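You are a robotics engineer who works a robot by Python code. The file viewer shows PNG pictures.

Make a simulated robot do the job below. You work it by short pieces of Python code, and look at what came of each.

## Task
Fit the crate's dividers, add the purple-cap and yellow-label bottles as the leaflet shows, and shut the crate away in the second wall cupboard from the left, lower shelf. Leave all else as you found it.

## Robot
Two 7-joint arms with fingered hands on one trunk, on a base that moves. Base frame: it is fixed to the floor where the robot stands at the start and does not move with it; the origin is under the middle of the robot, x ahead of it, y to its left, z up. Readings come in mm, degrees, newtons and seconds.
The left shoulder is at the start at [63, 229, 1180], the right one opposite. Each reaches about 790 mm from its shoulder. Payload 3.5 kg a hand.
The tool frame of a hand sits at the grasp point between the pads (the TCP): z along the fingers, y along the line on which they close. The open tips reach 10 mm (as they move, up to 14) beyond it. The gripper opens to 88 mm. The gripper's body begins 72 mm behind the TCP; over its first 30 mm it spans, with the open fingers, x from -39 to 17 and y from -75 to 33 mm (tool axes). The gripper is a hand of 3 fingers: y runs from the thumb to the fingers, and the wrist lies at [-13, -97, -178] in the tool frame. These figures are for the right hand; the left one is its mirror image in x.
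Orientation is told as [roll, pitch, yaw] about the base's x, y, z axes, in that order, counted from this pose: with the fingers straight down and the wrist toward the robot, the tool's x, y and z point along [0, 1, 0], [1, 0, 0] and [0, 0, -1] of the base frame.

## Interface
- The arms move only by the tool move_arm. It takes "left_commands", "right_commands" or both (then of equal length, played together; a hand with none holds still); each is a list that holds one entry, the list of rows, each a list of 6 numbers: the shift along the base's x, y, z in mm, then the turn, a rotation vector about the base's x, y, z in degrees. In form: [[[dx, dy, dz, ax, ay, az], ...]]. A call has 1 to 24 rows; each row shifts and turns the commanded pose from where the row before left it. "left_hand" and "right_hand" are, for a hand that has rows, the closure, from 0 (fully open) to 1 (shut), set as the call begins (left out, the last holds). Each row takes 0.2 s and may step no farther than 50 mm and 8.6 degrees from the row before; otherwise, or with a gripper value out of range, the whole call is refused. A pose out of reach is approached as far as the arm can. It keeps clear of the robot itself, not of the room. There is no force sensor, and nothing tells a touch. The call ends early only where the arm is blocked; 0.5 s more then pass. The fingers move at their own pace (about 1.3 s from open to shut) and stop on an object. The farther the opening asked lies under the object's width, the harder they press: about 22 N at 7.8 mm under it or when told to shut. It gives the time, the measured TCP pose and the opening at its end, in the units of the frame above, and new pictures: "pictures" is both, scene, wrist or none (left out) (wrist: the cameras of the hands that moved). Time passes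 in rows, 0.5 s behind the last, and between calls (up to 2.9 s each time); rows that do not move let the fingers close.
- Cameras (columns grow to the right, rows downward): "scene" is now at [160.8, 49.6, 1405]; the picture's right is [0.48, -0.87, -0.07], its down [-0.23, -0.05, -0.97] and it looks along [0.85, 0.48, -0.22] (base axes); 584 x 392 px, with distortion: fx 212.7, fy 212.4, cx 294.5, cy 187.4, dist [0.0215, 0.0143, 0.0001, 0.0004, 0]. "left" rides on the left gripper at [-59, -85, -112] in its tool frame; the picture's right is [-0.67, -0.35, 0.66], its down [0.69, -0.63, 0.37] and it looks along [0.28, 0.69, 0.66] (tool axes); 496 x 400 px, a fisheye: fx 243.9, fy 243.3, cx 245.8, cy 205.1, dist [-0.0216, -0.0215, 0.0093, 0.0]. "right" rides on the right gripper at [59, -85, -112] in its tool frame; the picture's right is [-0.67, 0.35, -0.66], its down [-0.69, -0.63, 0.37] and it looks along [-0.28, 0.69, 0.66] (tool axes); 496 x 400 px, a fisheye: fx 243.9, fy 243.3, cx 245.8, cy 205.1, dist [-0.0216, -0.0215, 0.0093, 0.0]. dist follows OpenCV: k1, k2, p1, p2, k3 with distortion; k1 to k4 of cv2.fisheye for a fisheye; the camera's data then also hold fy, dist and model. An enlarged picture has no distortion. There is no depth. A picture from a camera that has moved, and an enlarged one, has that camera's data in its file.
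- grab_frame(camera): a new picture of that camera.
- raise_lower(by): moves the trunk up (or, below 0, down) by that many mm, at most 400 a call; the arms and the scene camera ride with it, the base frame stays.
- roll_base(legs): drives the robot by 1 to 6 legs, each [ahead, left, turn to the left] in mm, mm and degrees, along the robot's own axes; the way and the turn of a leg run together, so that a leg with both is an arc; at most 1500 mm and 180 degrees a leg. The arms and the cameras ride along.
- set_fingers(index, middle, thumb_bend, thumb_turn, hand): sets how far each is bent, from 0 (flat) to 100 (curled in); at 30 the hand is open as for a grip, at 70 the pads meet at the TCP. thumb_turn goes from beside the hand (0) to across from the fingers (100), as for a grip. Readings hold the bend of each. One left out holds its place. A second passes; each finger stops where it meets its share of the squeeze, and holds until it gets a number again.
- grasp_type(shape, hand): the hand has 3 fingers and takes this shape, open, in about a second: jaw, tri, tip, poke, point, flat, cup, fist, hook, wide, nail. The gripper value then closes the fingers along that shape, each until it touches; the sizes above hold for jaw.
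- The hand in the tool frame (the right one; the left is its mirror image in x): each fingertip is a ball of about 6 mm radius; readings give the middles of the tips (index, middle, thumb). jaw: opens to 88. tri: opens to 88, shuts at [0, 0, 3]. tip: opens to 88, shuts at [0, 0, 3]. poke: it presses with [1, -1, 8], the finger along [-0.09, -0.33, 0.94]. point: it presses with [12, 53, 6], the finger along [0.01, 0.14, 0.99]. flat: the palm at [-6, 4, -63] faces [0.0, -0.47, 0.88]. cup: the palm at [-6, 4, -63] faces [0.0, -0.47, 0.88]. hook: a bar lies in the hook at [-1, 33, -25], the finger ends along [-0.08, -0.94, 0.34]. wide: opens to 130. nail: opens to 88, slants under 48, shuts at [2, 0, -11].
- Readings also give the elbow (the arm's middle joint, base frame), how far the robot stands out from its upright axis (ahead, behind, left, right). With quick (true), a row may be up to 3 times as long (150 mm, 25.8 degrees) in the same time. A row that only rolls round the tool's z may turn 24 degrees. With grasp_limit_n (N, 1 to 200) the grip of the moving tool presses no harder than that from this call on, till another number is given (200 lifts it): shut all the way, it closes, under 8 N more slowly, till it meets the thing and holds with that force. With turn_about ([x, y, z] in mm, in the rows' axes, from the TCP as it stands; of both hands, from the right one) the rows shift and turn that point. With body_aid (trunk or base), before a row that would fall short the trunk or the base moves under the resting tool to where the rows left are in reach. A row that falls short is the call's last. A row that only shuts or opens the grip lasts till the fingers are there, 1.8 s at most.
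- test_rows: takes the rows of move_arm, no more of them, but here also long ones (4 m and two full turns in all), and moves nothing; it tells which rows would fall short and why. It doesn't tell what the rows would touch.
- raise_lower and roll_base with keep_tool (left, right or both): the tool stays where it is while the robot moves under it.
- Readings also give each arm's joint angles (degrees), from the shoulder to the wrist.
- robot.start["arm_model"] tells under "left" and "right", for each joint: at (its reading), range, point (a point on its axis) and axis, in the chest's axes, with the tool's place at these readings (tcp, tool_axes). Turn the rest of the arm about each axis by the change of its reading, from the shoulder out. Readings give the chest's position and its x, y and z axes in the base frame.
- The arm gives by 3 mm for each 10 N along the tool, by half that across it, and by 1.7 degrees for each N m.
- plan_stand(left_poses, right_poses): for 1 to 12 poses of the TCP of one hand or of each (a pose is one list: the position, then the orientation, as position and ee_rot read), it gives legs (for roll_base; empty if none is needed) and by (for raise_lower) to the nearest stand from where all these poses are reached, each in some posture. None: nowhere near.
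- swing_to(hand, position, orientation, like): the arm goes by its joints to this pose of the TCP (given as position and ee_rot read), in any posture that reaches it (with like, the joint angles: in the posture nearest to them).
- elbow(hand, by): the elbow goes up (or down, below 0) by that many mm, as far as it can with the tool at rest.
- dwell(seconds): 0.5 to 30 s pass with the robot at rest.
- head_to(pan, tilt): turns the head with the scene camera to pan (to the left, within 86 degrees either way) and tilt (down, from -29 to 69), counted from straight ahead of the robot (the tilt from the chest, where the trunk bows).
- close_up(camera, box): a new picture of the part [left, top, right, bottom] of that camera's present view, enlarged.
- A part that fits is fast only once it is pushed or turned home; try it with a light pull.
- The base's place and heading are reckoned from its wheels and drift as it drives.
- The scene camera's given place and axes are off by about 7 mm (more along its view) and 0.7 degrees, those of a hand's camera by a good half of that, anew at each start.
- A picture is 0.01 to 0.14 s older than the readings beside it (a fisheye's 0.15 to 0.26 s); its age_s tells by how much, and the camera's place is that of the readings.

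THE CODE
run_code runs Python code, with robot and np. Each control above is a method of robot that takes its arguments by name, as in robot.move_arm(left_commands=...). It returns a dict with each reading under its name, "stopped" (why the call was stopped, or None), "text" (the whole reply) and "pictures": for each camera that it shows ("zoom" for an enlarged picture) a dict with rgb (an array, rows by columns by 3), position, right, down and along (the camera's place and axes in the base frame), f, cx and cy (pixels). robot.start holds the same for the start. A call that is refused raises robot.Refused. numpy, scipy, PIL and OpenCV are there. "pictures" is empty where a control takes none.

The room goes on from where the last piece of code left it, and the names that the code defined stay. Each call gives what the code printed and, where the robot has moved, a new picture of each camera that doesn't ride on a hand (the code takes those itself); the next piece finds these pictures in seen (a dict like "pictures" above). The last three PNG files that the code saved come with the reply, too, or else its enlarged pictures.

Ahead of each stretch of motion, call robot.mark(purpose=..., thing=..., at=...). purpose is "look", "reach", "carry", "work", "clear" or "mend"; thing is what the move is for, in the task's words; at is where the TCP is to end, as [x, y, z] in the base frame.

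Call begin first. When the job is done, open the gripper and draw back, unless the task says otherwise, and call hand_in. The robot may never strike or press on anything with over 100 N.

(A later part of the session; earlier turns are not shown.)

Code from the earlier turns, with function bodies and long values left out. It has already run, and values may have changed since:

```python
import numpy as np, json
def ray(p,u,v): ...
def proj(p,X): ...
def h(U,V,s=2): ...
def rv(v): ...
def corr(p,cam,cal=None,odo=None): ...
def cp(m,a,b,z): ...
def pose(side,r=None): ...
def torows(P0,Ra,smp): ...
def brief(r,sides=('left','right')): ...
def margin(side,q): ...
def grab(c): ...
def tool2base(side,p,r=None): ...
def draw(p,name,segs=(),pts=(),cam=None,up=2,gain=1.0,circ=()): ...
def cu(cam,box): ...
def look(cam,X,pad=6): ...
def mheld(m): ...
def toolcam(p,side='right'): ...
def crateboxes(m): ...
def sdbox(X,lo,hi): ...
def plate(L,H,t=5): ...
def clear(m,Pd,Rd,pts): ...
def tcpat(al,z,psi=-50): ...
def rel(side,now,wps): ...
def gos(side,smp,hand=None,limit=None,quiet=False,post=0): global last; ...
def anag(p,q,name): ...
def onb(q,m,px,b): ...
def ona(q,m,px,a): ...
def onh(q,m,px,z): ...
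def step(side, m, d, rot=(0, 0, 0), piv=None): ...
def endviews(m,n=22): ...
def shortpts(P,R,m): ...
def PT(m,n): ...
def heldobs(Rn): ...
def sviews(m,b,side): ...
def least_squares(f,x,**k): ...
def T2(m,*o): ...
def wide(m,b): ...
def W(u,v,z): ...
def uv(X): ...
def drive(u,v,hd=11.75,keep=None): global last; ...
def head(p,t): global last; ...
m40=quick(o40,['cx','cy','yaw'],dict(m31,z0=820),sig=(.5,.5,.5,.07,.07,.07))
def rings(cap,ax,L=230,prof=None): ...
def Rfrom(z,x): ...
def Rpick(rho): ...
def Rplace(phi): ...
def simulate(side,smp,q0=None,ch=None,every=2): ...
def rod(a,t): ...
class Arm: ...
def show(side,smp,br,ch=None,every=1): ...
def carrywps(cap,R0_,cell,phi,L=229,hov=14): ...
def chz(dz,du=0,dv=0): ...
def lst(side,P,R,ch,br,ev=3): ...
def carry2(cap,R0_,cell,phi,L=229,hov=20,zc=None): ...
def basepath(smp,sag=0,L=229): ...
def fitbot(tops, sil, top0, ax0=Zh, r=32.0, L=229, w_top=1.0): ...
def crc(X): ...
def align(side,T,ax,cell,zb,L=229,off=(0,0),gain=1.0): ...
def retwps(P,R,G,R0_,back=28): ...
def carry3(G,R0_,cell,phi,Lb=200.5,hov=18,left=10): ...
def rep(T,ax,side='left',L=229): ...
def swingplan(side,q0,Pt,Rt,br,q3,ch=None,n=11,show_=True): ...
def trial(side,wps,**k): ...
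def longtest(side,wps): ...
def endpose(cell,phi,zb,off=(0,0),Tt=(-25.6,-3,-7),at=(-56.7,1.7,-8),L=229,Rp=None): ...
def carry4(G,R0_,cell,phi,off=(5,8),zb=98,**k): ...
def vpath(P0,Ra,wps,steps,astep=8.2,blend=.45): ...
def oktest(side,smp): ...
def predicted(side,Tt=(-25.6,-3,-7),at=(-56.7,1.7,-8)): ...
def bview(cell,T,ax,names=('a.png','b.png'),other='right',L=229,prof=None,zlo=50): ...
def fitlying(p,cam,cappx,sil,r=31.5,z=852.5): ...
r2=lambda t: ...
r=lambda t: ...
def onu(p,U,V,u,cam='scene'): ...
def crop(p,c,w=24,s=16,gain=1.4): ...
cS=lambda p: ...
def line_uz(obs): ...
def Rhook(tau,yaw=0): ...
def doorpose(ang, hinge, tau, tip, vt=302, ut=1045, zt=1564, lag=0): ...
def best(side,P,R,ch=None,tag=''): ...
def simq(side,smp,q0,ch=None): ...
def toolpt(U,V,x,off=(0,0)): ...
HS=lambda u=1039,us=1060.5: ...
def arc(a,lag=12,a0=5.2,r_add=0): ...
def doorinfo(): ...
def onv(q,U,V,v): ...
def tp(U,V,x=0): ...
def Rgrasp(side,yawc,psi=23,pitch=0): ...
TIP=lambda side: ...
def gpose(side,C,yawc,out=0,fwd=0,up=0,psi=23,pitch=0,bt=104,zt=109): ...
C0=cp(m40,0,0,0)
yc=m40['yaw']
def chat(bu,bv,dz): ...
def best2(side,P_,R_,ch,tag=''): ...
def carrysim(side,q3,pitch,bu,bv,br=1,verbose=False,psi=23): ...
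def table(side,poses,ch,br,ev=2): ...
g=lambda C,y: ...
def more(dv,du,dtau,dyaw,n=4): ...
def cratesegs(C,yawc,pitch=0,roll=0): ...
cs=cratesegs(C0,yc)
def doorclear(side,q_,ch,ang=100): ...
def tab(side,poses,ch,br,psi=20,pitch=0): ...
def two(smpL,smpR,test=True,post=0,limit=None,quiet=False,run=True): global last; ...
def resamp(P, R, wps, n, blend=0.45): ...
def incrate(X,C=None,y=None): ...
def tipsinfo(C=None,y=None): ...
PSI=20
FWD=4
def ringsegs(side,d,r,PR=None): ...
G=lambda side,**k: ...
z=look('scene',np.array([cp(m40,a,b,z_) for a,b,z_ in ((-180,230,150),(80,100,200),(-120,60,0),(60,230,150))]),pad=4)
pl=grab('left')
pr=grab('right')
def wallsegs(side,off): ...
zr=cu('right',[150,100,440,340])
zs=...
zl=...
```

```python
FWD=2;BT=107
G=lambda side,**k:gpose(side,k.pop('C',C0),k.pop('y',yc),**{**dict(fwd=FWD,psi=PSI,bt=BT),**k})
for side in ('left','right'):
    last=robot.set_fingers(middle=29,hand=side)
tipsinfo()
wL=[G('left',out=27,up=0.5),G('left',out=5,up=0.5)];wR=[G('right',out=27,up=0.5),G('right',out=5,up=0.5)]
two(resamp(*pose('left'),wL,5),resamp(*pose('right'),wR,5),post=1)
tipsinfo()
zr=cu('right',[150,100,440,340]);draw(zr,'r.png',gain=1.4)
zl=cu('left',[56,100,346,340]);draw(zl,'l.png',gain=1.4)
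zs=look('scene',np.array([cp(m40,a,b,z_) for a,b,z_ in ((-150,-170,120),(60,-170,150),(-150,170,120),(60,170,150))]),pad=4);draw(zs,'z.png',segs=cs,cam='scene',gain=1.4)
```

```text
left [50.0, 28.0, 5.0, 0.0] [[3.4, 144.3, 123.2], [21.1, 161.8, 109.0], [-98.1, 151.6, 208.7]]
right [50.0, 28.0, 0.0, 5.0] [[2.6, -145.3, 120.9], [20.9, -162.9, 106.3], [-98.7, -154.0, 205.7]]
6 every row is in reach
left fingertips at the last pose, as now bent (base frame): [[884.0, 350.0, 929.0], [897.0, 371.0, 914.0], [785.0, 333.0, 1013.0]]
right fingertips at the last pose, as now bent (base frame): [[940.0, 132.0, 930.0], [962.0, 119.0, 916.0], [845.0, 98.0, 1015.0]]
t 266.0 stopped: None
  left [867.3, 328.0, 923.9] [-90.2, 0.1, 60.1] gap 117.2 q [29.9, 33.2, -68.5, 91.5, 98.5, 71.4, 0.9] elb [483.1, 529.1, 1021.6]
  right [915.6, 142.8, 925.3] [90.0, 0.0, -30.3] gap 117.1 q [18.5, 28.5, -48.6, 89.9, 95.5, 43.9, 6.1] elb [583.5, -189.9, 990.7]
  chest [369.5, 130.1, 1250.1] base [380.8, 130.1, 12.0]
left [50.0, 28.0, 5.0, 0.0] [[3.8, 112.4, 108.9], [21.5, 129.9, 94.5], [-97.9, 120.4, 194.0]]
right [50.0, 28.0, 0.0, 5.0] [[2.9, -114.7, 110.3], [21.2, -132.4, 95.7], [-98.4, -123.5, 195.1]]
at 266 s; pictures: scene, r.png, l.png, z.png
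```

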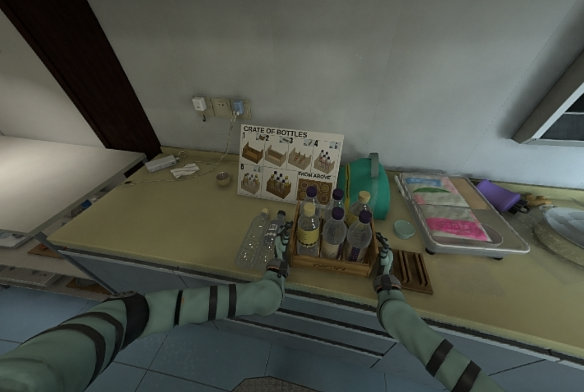

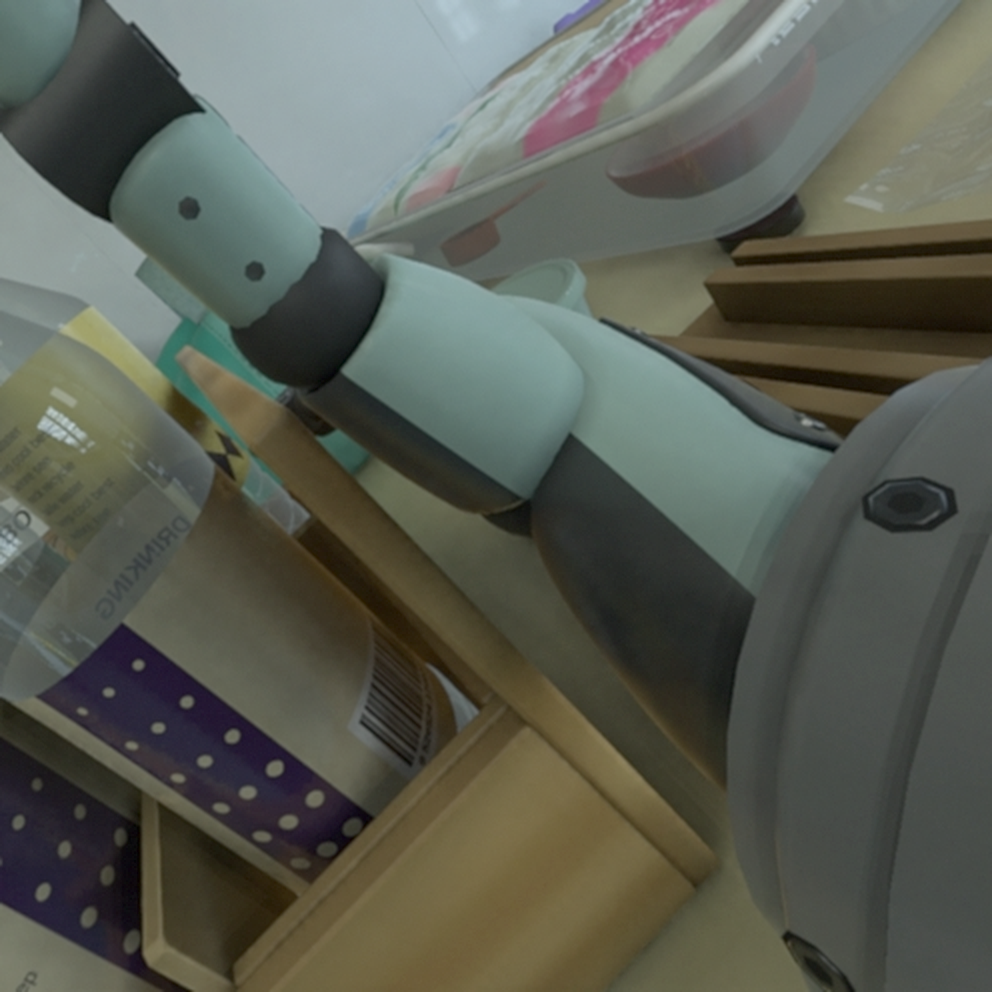

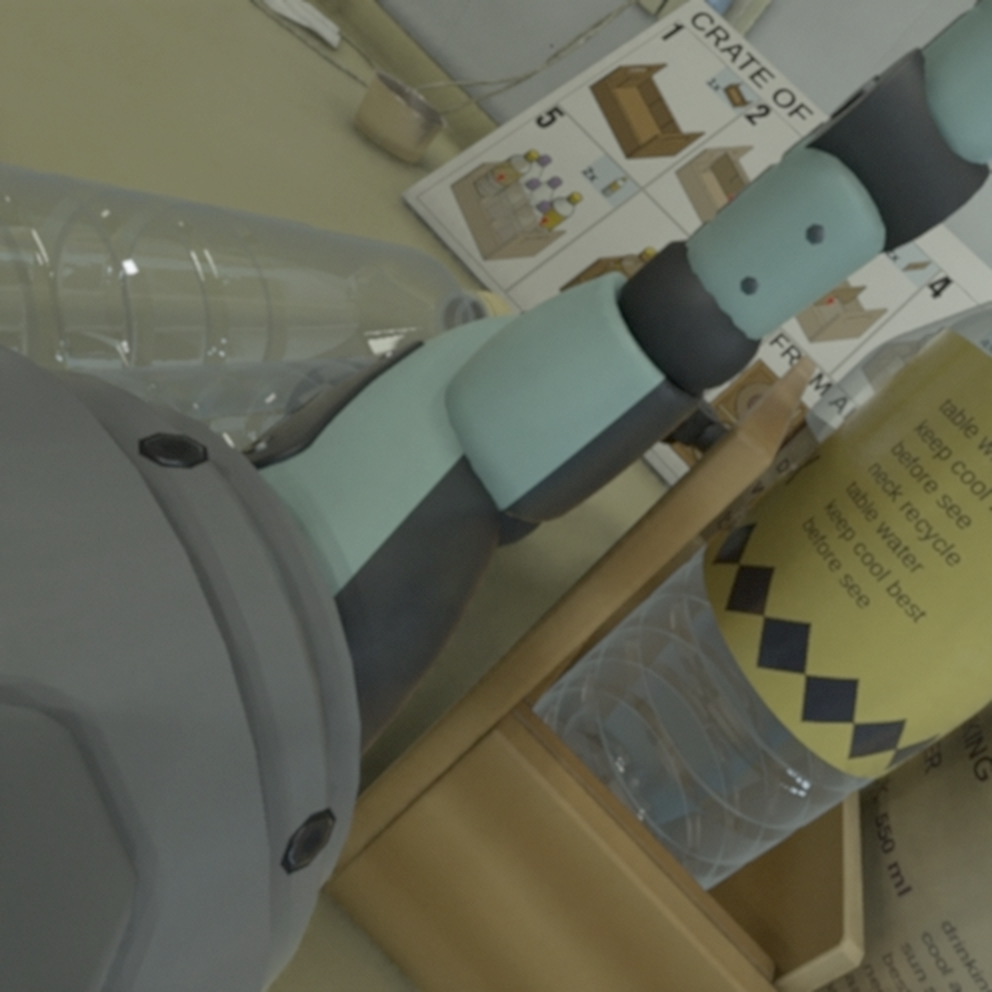

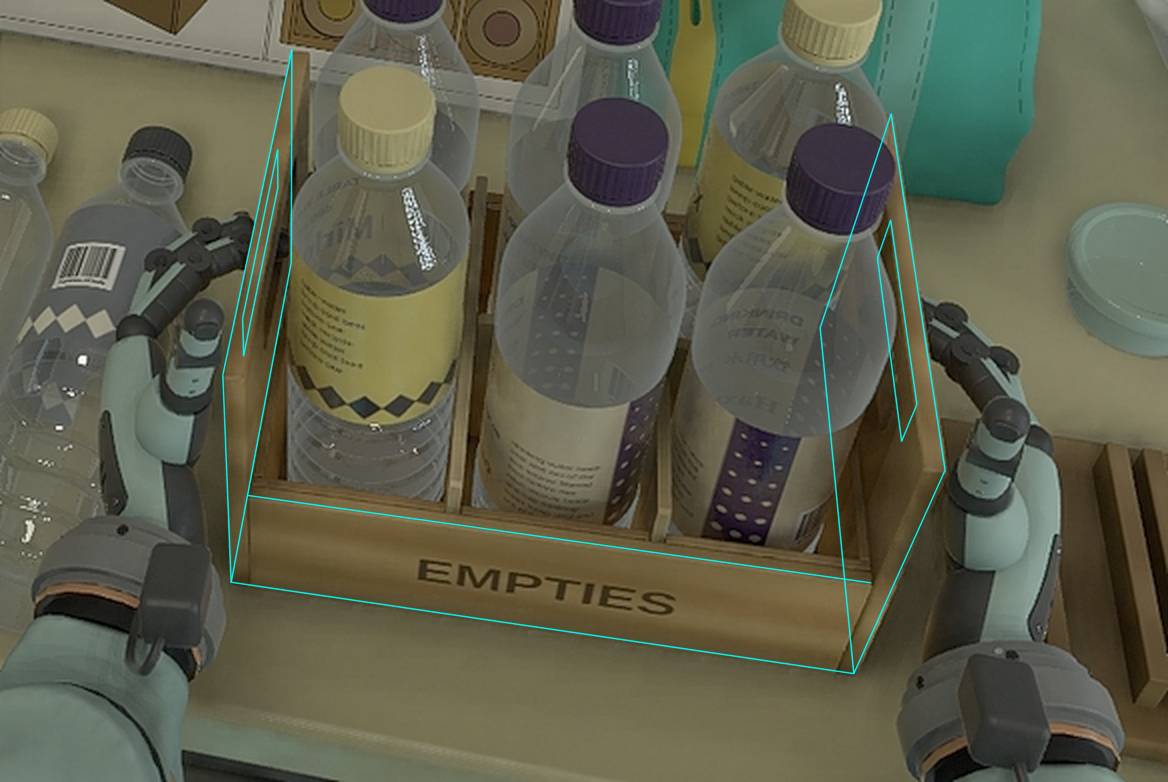

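```python
Rc0=rv([0,0,yc])
def rowsof(d,n): return [[float(x) for x in np.r_[np.array(d)/n,0,0,0]]]*n
last=robot.move_arm(left_commands=[rowsof(Rc0@[0,-6.5,1.5],2)+[[0]*6]],right_commands=[rowsof(Rc0@[0,8,0.5],2)+[[0]*6]]);print(last['stopped']);tipsinfo()
zr=cu('right',[150,100,440,340]);draw(zr,'r.png',gain=1.4)
zs=look('scene',np.array([cp(m40,a,b,z_) for a,b,z_ in ((-150,-170,120),(60,-170,150),(-150,170,120),(60,170,150))]),pad=4);draw(zs,'z.png',segs=cs,cam='scene',gain=1.4)
```

```text
None
left [50.0, 28.0, 5.0, 0.0] [[2.8, 105.6, 110.7], [19.7, 123.4, 95.8], [-98.8, 113.5, 195.9]]
right [50.0, 27.0, 10.0, 1.0] [[1.8, -107.8, 111.0], [19.7, -126.5, 96.7], [-98.1, -117.4, 196.9]]
at 267 s; pictures: scene, r.png, z.png
```

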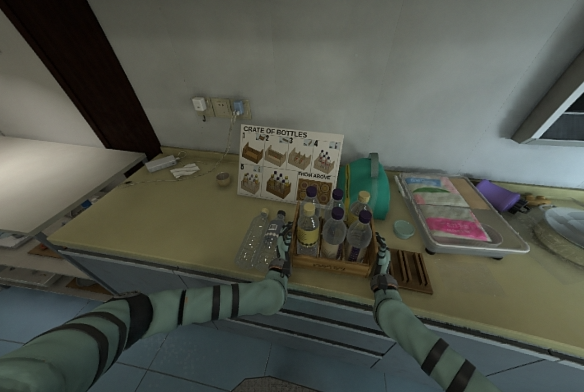

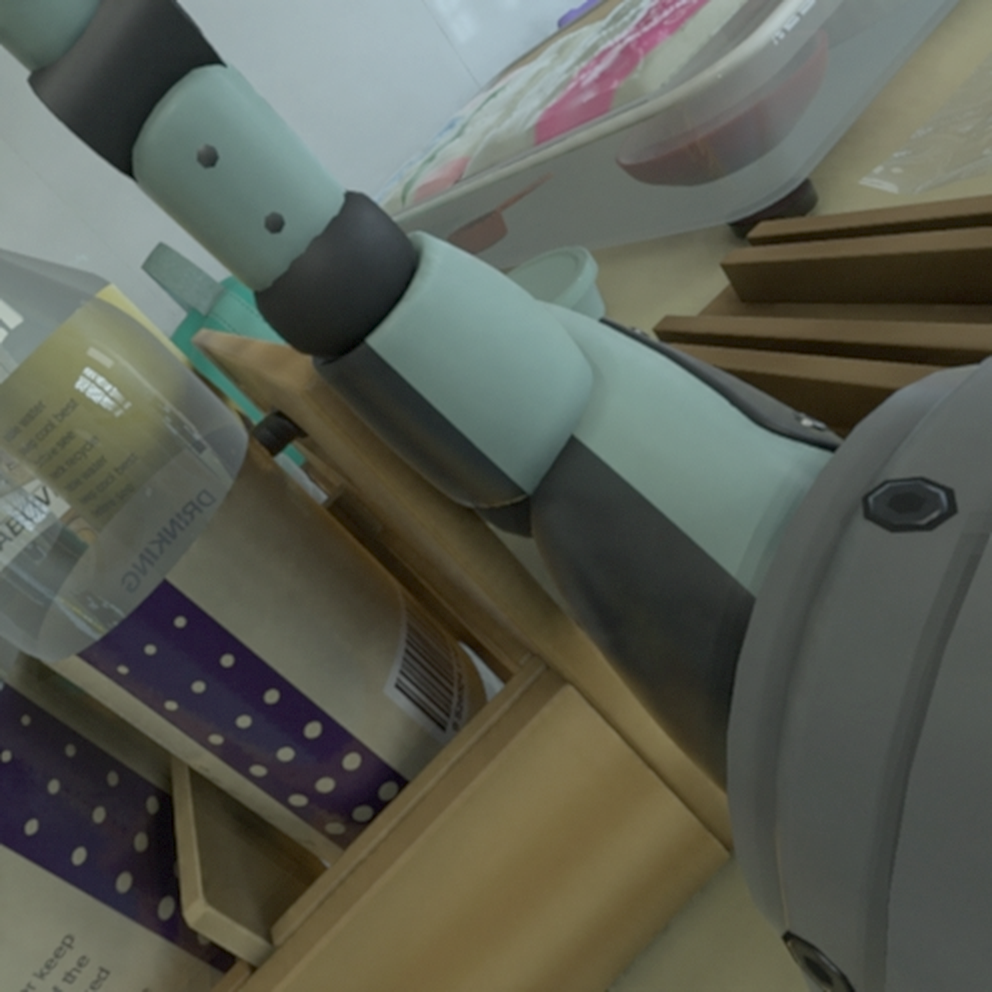

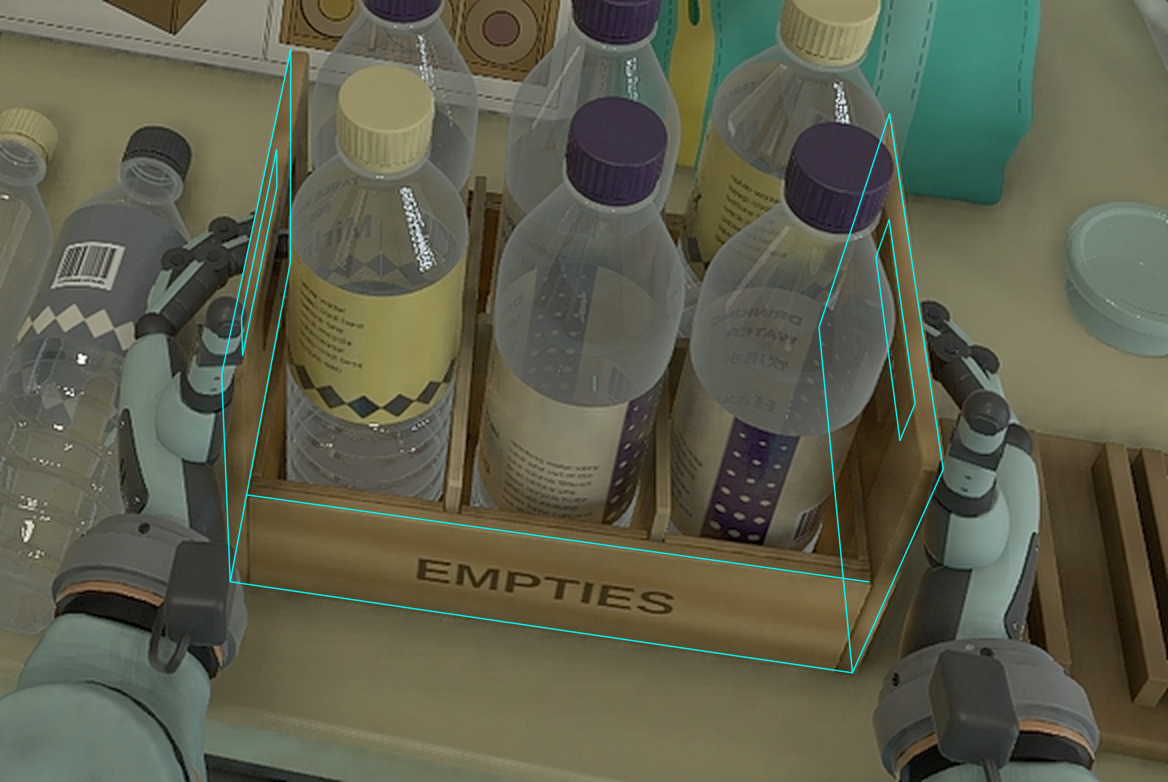

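```python
robot.mark(purpose='carry',thing='crate',at=[float(x) for x in G('left',C=W(1165,303,1552),y=11.75)[0]])
dz=[2,4,6,8,5,0]
rl=[[float(x) for x in np.r_[Rc0@[0,-.6 if i<2 else 0,d],0,0,0]] for i,d in enumerate(dz)]
rr=[[float(x) for x in np.r_[Rc0@[0,.6 if i<2 else 0,d],0,0,0]] for i,d in enumerate(dz)]
last=robot.move_arm(left_commands=[rl],right_commands=[rr]);brief(last);tipsinfo()
zr=cu('right',[150,100,440,340]);draw(zr,'r.png',gain=1.4)
zs=look('scene',np.array([cp(m40,a,b,z_) for a,b,z_ in ((-150,-170,120),(60,-170,240),(-150,170,120),(60,170,240))]),pad=4);draw(zs,'z.png',segs=cratesegs(C0+[0,0,22],yc),cam='scene',gain=1.4)
```

```text
t 268.9 stopped: None
  left [868.3, 320.3, 948.7] [-90.2, 0.4, 60.0] gap 116.7 q [30.2, 33.8, -66.7, 96.5, 101.6, 72.2, -4.8] elb [485.2, 532.6, 1026.3]
  right [912.5, 152.0, 950.1] [90.1, 0.2, -30.5] gap 115.3 q [18.5, 28.7, -47.6, 95.3, 102.2, 45.0, -2.7] elb [585.1, -191.7, 994.1]
  chest [371.5, 130.3, 1251.3] base [380.8, 130.1, 12.0]
left [50.0, 28.0, 4.0, 0.0] [[2.2, 104.9, 134.4], [20.2, 123.3, 119.3], [-98.6, 113.2, 219.0]]
right [51.0, 28.0, 2.0, 4.0] [[1.0, -104.6, 135.4], [19.8, -122.8, 121.0], [-97.9, -112.2, 219.9]]
at 270 s; pictures: scene, r.png, z.png
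```

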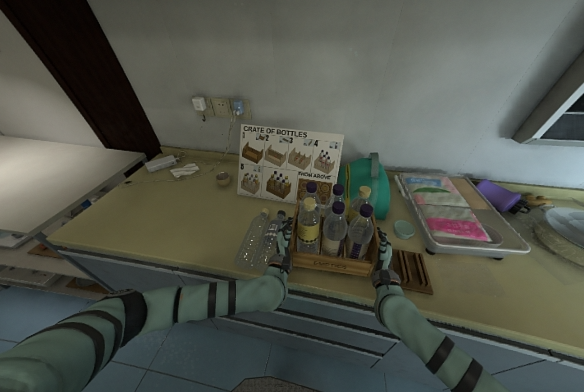

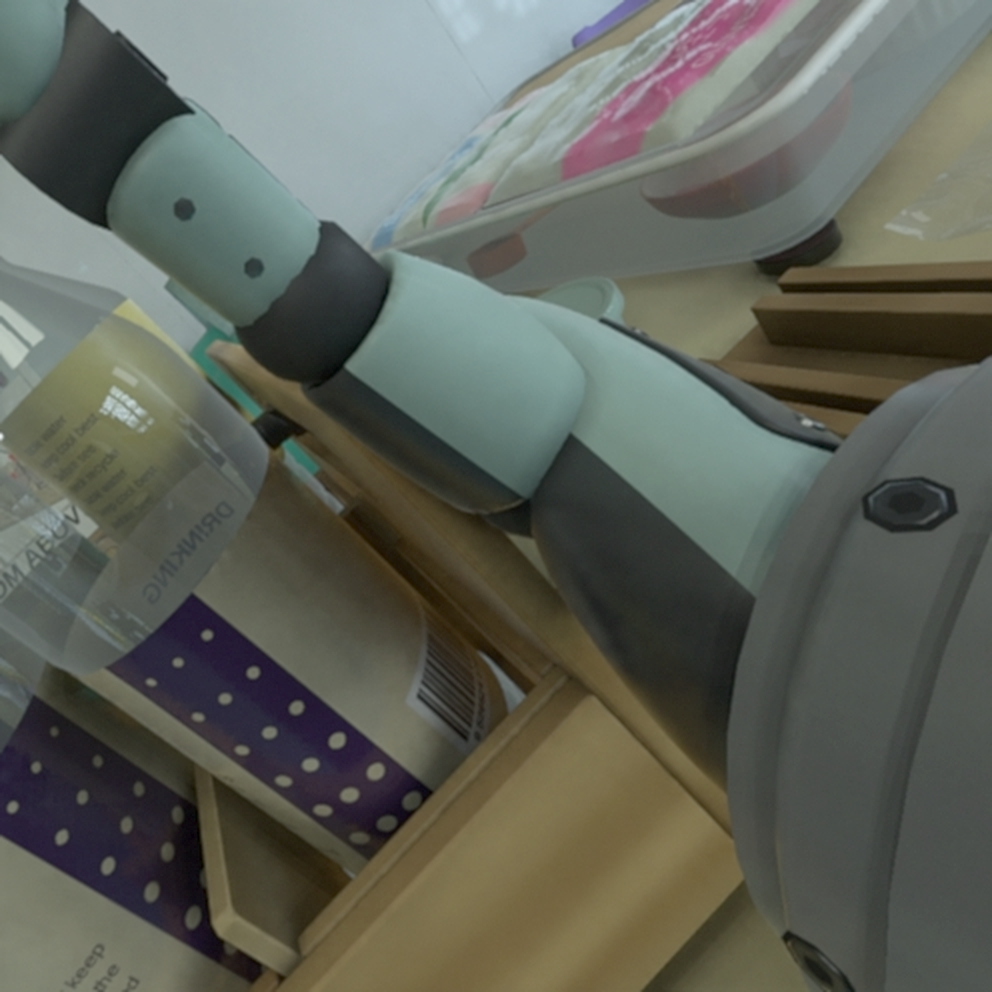

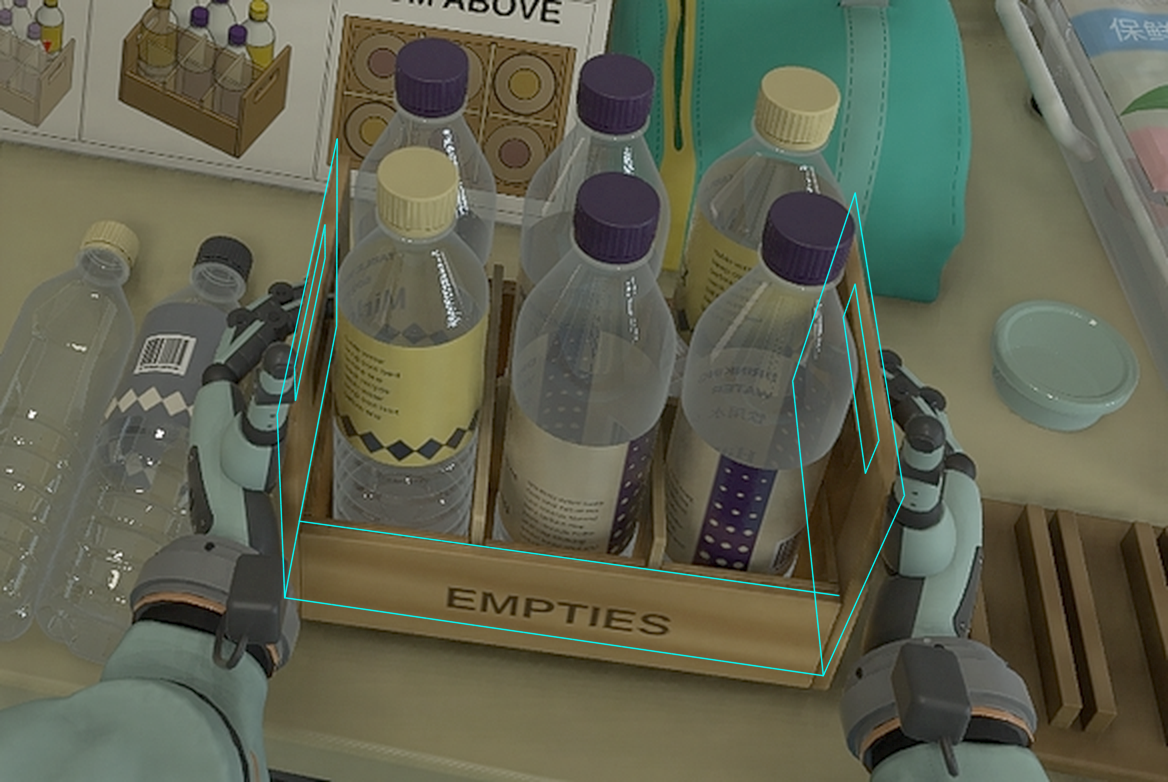

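```python
zs=look('scene',np.array([cp(m40,a,b,z_) for a,b,z_ in ((-100,-135,0),(80,-135,170),(-100,135,0),(80,135,170))]),pad=2);draw(zs,'z.png',gain=1.5)
zl=cu('left',[56,100,346,340]);draw(zl,'l.png',gain=1.4)
```

```text
at 270 s; pictures: z.png, l.png
```

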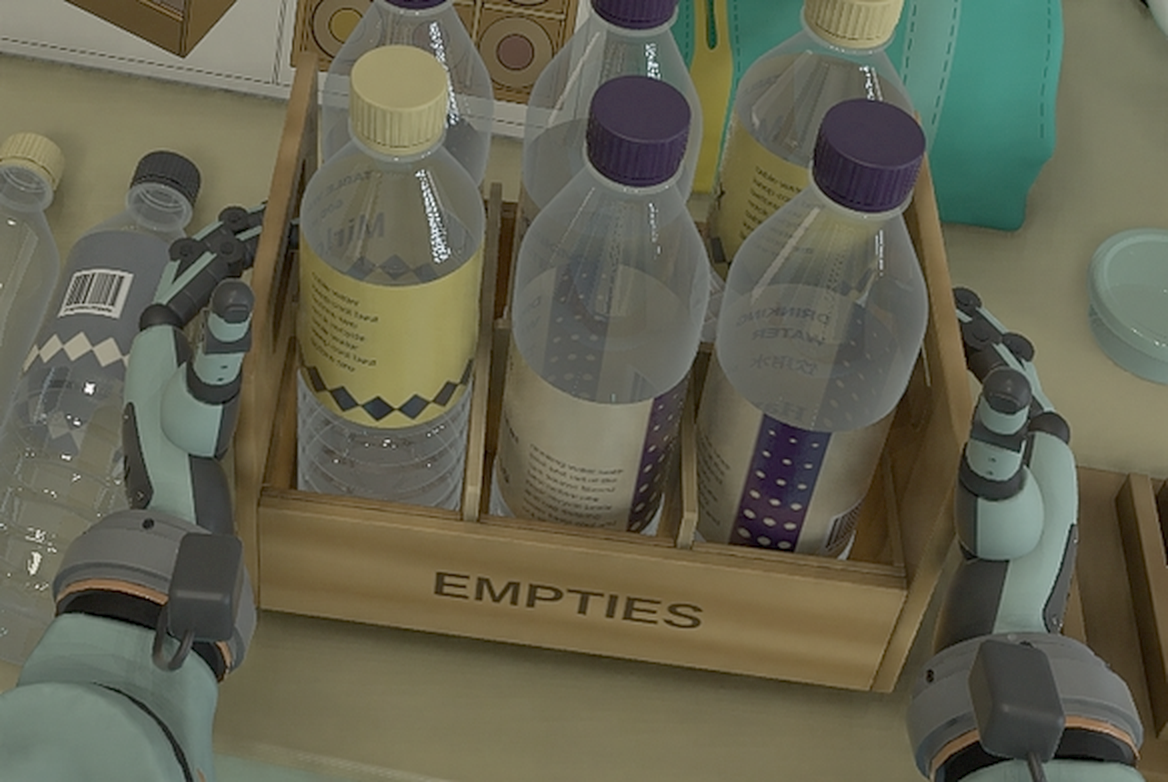

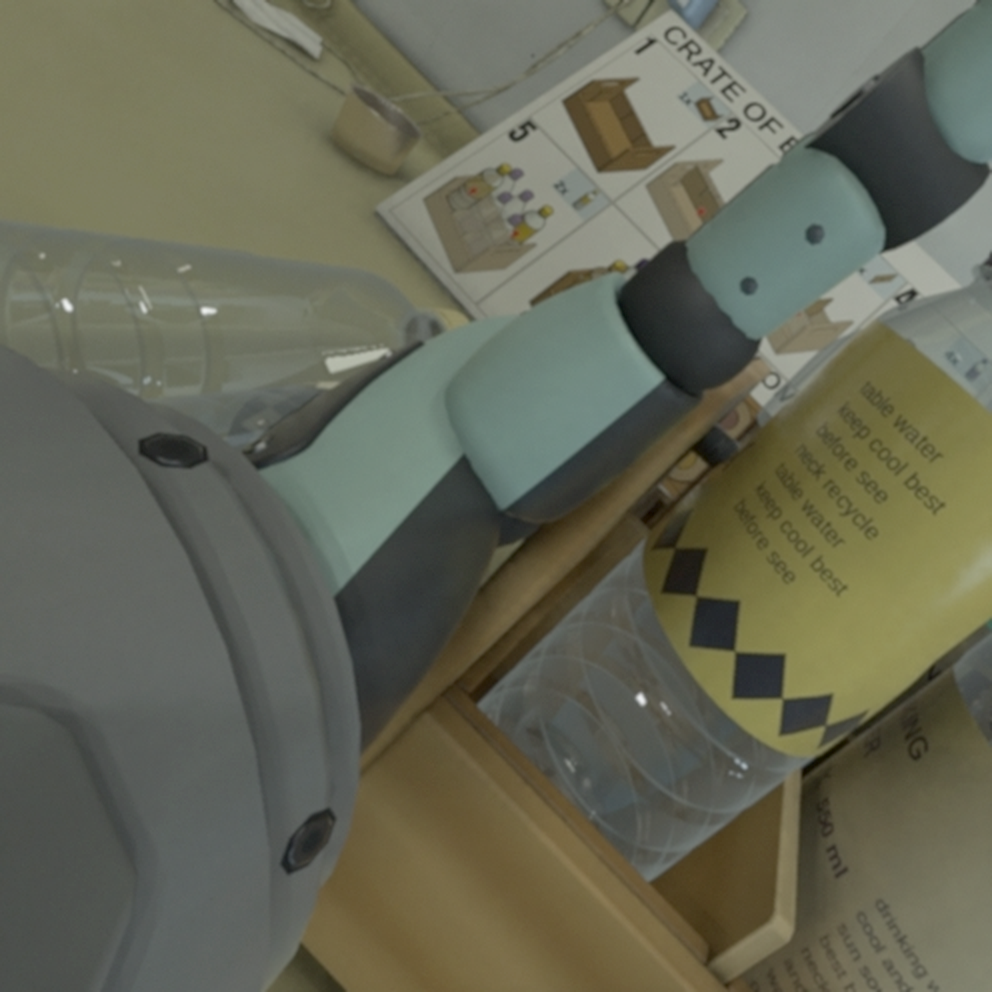

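```python
def fitcrate(obs,C,y):
    def f(x):
        Rc=rv([0,0,y+x[3]])@rv([0,x[4],0])@rv([x[5],0,0]);o=[]
        for p,cam,X,px,w in obs: o+=list(w*(proj(corr(p,cam),C+rv([0,0,y])@x[:3]+Rc@np.array(X,float))[0]-h(*px)))
        return np.array(o)
    s=least_squares(f,np.zeros(6));sd=np.sqrt(np.diag(np.linalg.inv(s.jac.T@s.jac)))*1.0
    print('da,db,dz,yaw,pitch,roll',s.x.round(1),'sd',sd.round(1),'res',s.fun.round(1));return s.x
obs=[(zs,'scene',(80.6,120,139.2),(300,52),1),(zs,'scene',(-80.6,112.4,65.1),(258,504),1),(zs,'scene',(-80.6,-112.4,65.1),(908,590),1),
     (zs,'scene',(-80.6,112.4,0),(258,608),1),(zs,'scene',(-80.6,-120,0),(890,692),1),(zs,'scene',(-80.6,-112.4,0),(872,690),1),
     (zr,'right',(-80.6,-112.4,65.1),(590,694),.3),(zr,'right',(80.6,-112.4,139.2),(207,348),.3)]
xf=fitcrate(obs,C0,yc)
```

```text
da,db,dz,yaw,pitch,roll [-6.7 -1.2 18.4  0.2  2.5 -0.6] sd [1.  0.6 1.2 0.4 0.5 0.5] res [-0.  -0.5 -0.8  0.7  0.1 -0.2  0.7 -0.6  0.8  0.5 -1.   0.   0.1 -0.7  0.2  1.2]
at 270 s; pictures: none, as the robot has not moved
```

```python
Cc=C0+[0,0,25.5];yy=yc   # commanded frame of the two hands
PB={s:pose(s) for s in('left','right')}
REL={s:(rv([0,0,-yy])@(PB[s][0]-Cc),rv([0,0,-yy])@PB[s][1]) for s in PB}
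def H2(s,C,y): return C+rv([0,0,y])@REL[s][0],rv([0,0,y])@REL[s][1]
def crows(samples):
    return [torows(*H2(s,Cc,yy),[H2(s,C,y) for C,y in samples]) for s in('left','right')]
def ctest(samples,full=False):
    rl,rr=crows(samples);t=robot.test_rows(left_commands=[rl],right_commands=[rr])['text'];print(len(rl),t if full else '\n'.join(l for l in t.split('\n') if 'fingertips at' not in l));return t.startswith('every')
b0=uv(np.r_[last['robot x, y, heading'][:2],0]);print(b0,uv(Cc))
DZ=7.1  # hands' frame above the crate's bottom
for bu in (410,425,440):
    du=b0[0]-bu
    pts=[W(955+du,b0[1],1150)]+[W(955+du,b0[1],z_-125) for z_ in (1340,1400,1460,1520,1582)]+[W(u_+du,b0[1],1582-125) for u_ in (1010,1060,1110,1168)]+[W(1168+du,b0[1],1555-125)]
    print(bu);ctest([(p_,11.75) for p_ in pts])
```

```text
[399.3  49.8   0. ] [939.4  51.2 845.5]
410
11 every row is in reach
425
11 every row is in reach
440
11 every row is in reach
at 270 s; pictures: scene
```

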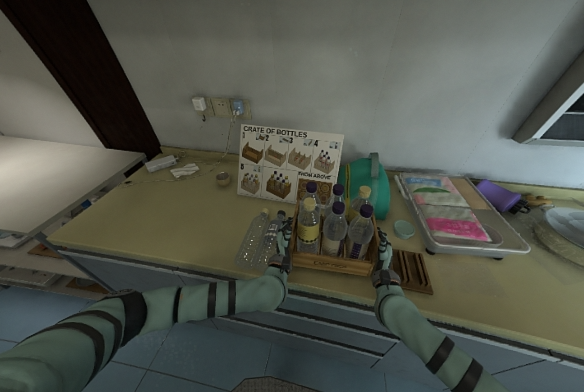

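```python
def cpath(wps,n,blend=.6):
    # smooth samples (C,yaw) through the waypoints with gentle ends
    X=np.array([np.r_[Cc,yy]]+[np.r_[c,y] for c,y in wps]);s=np.r_[0,np.cumsum(np.maximum(np.linalg.norm(np.diff(X[:,:3],axis=0),axis=1),1e-2))]
    w=np.minimum(1,np.minimum(np.arange(n)+.8,n-np.arange(n)-.2)/3.);out=[]
    for ti in np.cumsum(w)/w.sum()*s[-1]:
        ti=min(ti,s[-1]);b=min(blend*s[-1]/n,ti,s[-1]-ti);tt=np.linspace(ti-b,ti+b,7)
        x=np.stack([np.interp(tt,s,X[:,j]) for j in range(4)],1).mean(0);out.append((x[:3],x[3]))
    return out
def cgo(samples,post=0):
    global last,Cc,yy
    if not ctest(samples): return False
    rl,rr=crows(samples);z0=[[0]*6]*post
    last=robot.move_arm(left_commands=[rl+z0],right_commands=[rr+z0]);brief(last)
    if last['stopped'] is None: Cc,yy=samples[-1]
    cinfo();return last['stopped'] is None
def cinfo():
    for s in('left','right'):
        print(s,'err',(rv([0,0,-yy])@(pose(s)[0]-H2(s,Cc,yy)[0])).round(1),last[s+'_bend'],'elbow',uv(last[s+'_elbow']).round(0),'margin',margin(s,np.array(last[s+'_joint angles'])).round(0))
    print('crate',uv(Cc).round(1))
cgo(cpath([(W(936,51,940),13.5),(W(929,50,1150),11.75)],13))
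zs=look('scene',np.array([Cc+rv([0,0,yy])@np.array(x) for x in ((-150,-170,0),(60,-170,240),(-150,170,0),(60,170,240))]),pad=4);draw(zs,'z.png',segs=cratesegs(Cc+rv([0,0,yy])@[-6.7,-1.2,-DZ],yy,pitch=2.5),cam='scene',gain=1.4)
```

```text
13 every row is in reach
t 272.8 stopped: None
  left [864.0, 317.9, 1254.0] [-90.2, 0.5, 56.7] gap 117.6 q [56.5, 49.8, -48.5, 133.1, 144.5, 95.3, -45.3] elb [560.1, 593.6, 1168.4]
  right [899.0, 150.7, 1255.0] [89.8, 0.2, -33.6] gap 115.4 q [46.1, 40.4, -36.1, 133.1, 143.8, 92.8, -59.2] elb [710.4, -200.0, 1107.5]
  chest [371.5, 130.6, 1251.9] base [380.8, 130.1, 12.0]
left err [ 1.1 -1.5  0.8] [50.0, 28.0, 4.0, 0.0] elbow [ 669.  467. 1168.] margin 11.0
right err [1.6 1.7 0.4] [51.0, 28.0, 0.0, 8.0] elbow [ 655. -340. 1108.] margin 11.0
crate [ 929.   50. 1150.]
at 273 s; pictures: scene, z.png
```

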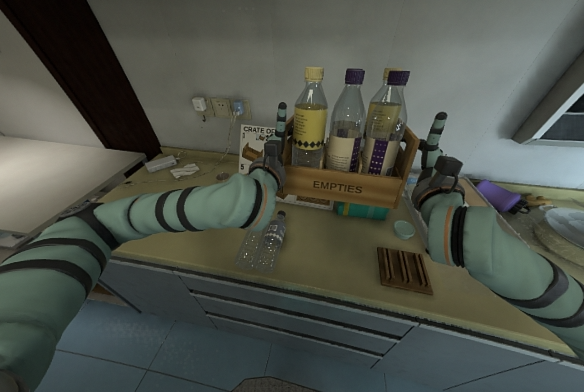

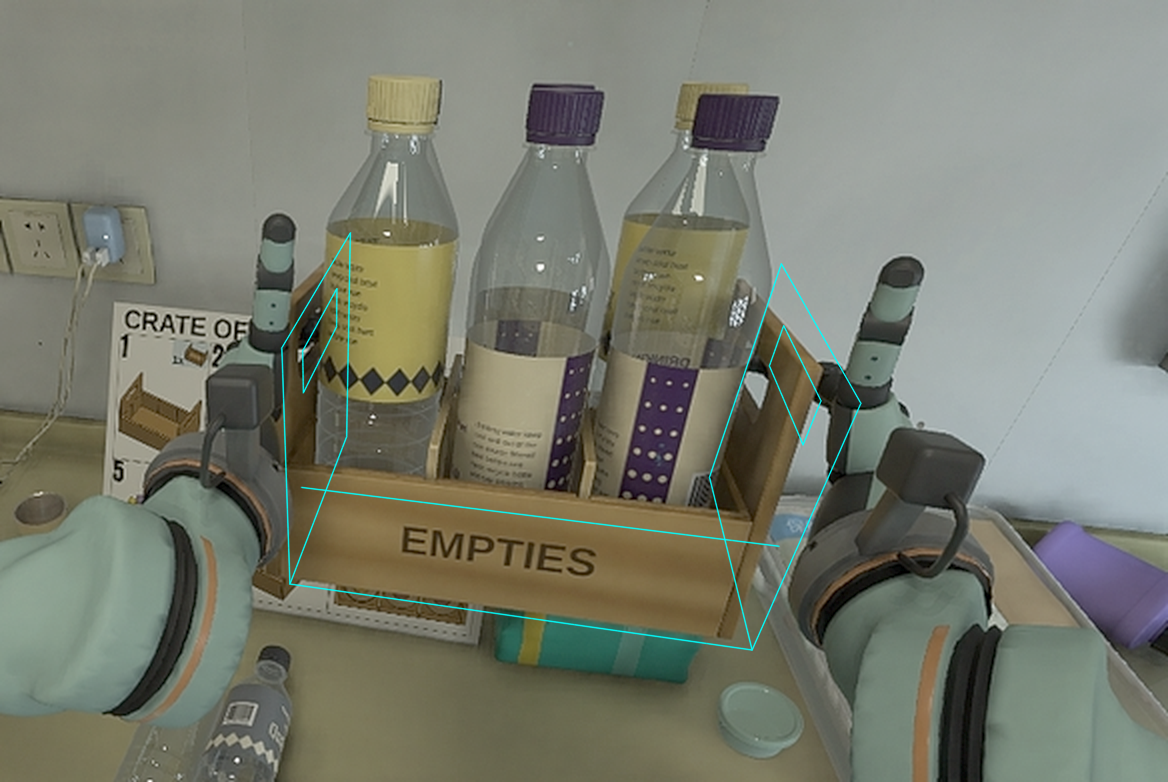

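```python
zs=look('scene',np.array([Cc+rv([0,0,yy])@np.array(x) for x in ((-100,-150,0),(60,-150,170),(-100,150,0),(60,150,170))]),pad=2);draw(zs,'z.png',gain=1.4)
zr=cu('right',[150,100,440,340]);draw(zr,'r.png',gain=1.4)
zl=cu('left',[56,100,346,340]);draw(zl,'l.png',gain=1.4)
tipsinfo(Cc,yy)
```

```text
left [50.0, 28.0, 4.0, 0.0] [[4.6, 103.0, 108.2], [21.5, 121.7, 94.5], [-97.2, 112.2, 194.4]]
right [51.0, 28.0, 0.0, 8.0] [[2.9, -100.7, 109.7], [21.3, -121.0, 94.3], [-95.4, -109.2, 194.1]]
at 277 s; pictures: z.png, r.png, l.png
```

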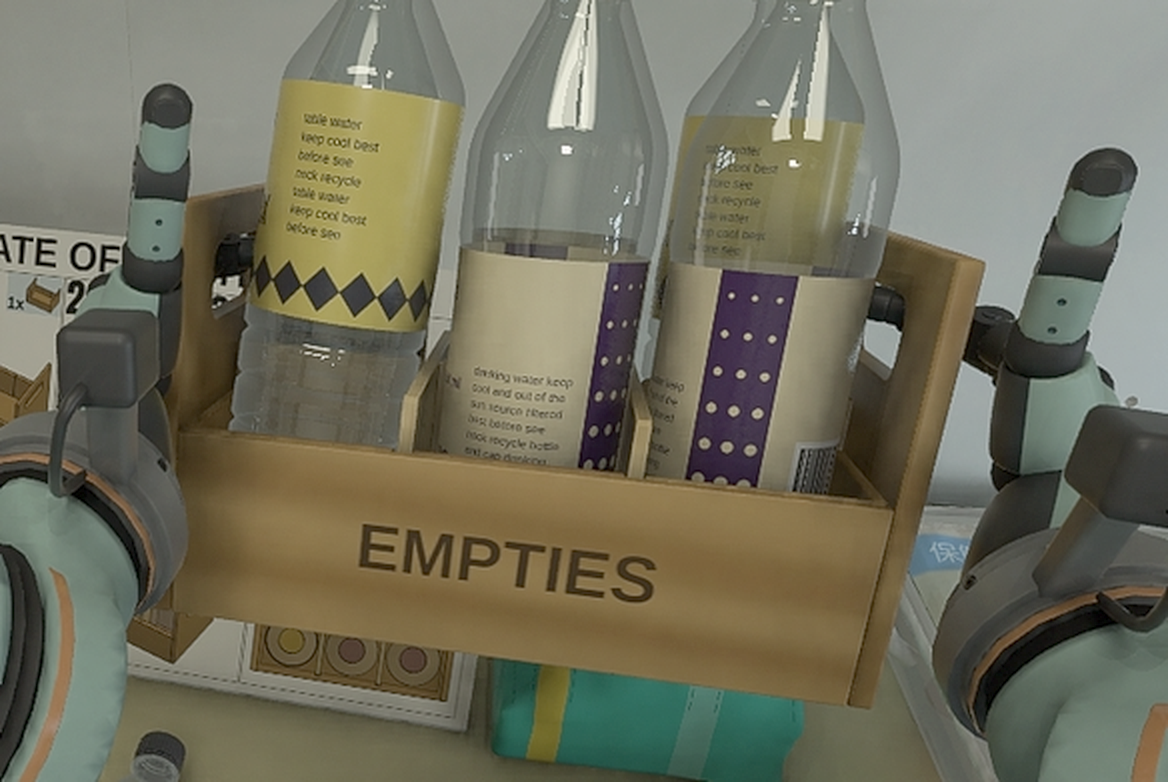

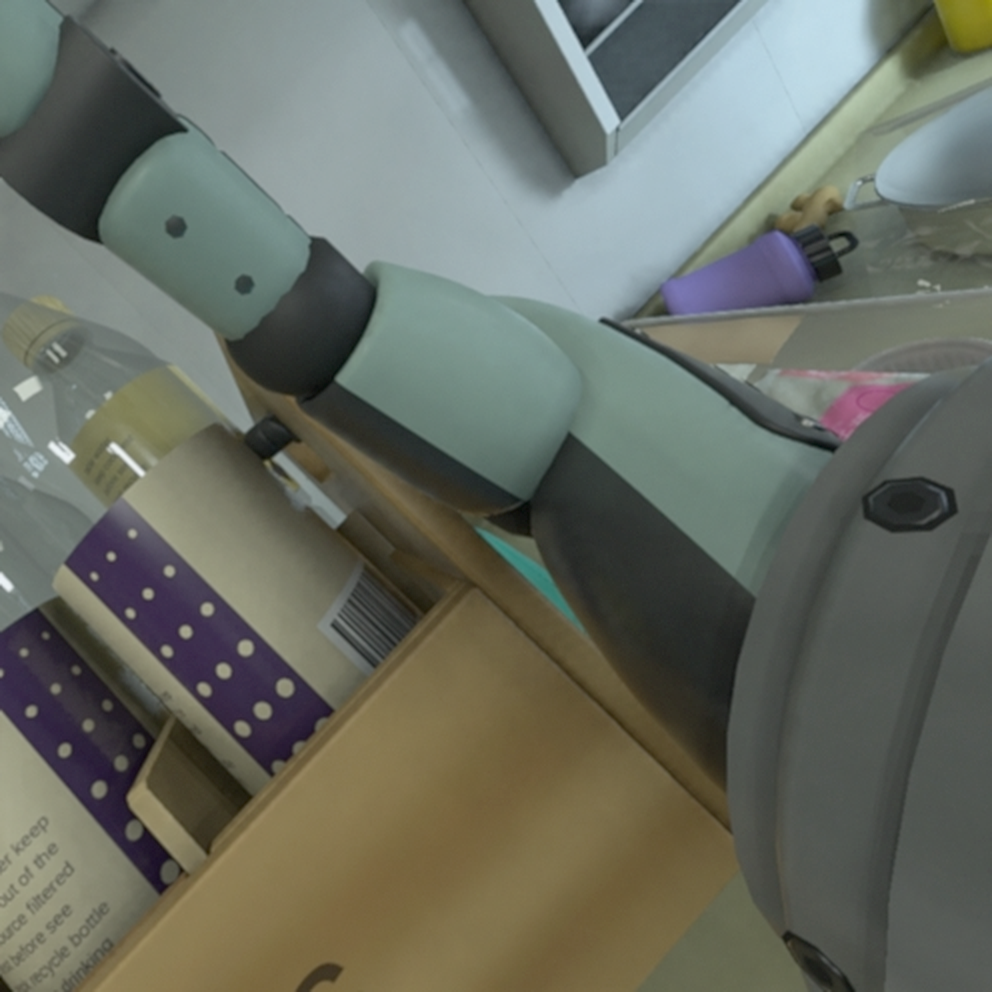

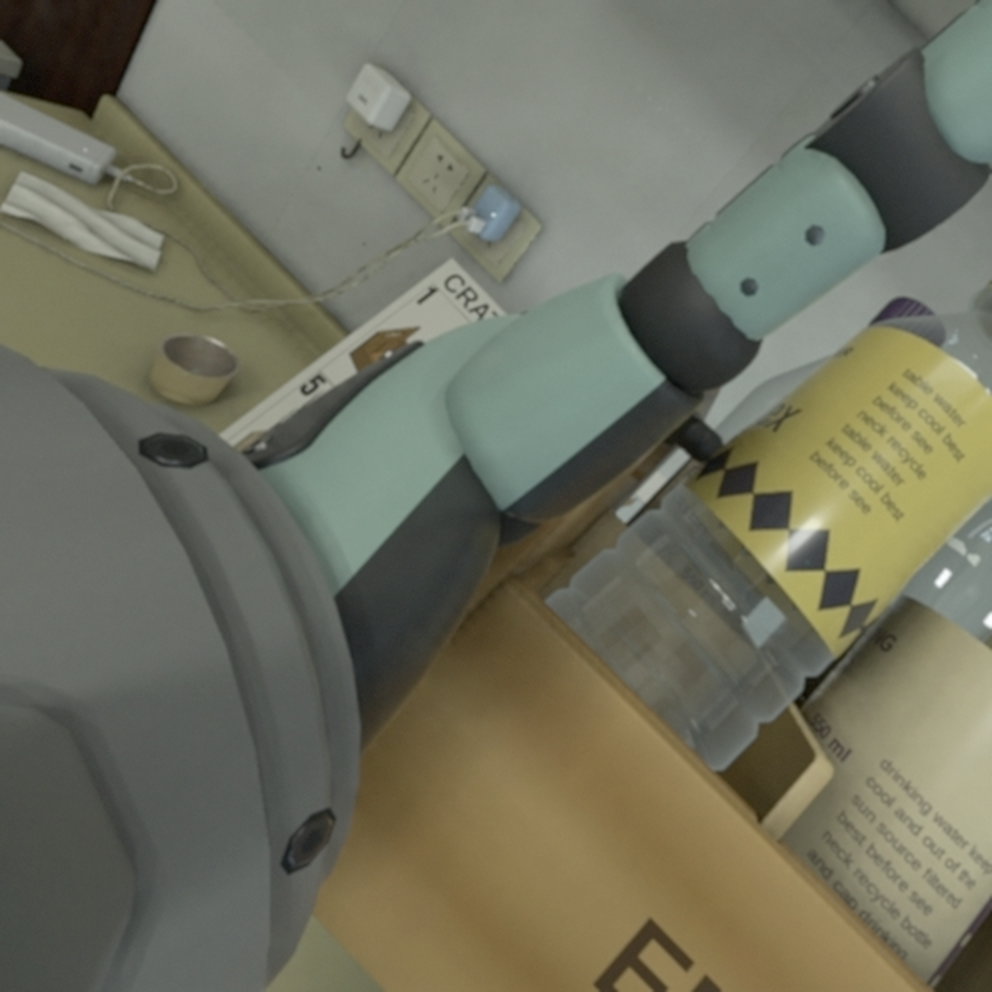

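```python
obs=[(zs,'scene',(-80.6,-120,139.2),(985,263),1),(zs,'scene',(-80.6,-112.4,139.2),(954,260),1),(zs,'scene',(-80.6,-112.4,65.1),(892,513),1),
     (zs,'scene',(-80.6,112.4,65.1),(180,433),1),(zs,'scene',(-80.6,-120,0),(871,708),1),(zs,'scene',(-80.6,-112.4,0),(848,705),1),(zs,'scene',(-80.6,112.4,0),(171,612),1),
     (zr,'right',(-80.6,-112.4,65.1),(476,588),.3),(zl,'left',(-80.6,112.4,65.1),(503,584),.1)]
xf=fitcrate(obs,Cc,yy)
Cf=Cc+rv([0,0,yy])@xf[:3];Rf=rv([0,0,yy+xf[3]])@rv([0,xf[4],0])@rv([xf[5],0,0])
for s in('left','right'): print(s,[(Rf.T@(tool2base(s,t)-Cf)).round(1).tolist() for t in last[s+'_fingertips']])
zs2=look('scene',np.array([Cc+rv([0,0,yy])@np.array(x) for x in ((-100,-150,0),(60,-150,170),(-100,150,0),(60,150,170))]),pad=2)
draw(zs2,'z.png',segs=cratesegs(Cf,yy+xf[3],xf[4],xf[5]),cam='scene',gain=1.4)
```

```text
da,db,dz,yaw,pitch,roll [-22.2   9.2 -15.3   1.7  23.5   0.8] sd [1.6 1.1 0.8 1.  0.8 0.6] res [-0.8  0.7  0.8  1.1  1.5 -1.9  1.5 -1.4  0.5 -0.5 -0.4 -0.6 -0.1  1.4 -2.2  5.2 -2.   0.2]
left [[-22.0, 94.6, 123.7], [-0.6, 112.7, 118.0], [-149.4, 107.3, 162.3]]
right [[-29.8, -108.9, 124.8], [-7.3, -129.9, 118.0], [-153.7, -114.0, 163.0]]
at 280 s; pictures: z.png
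```

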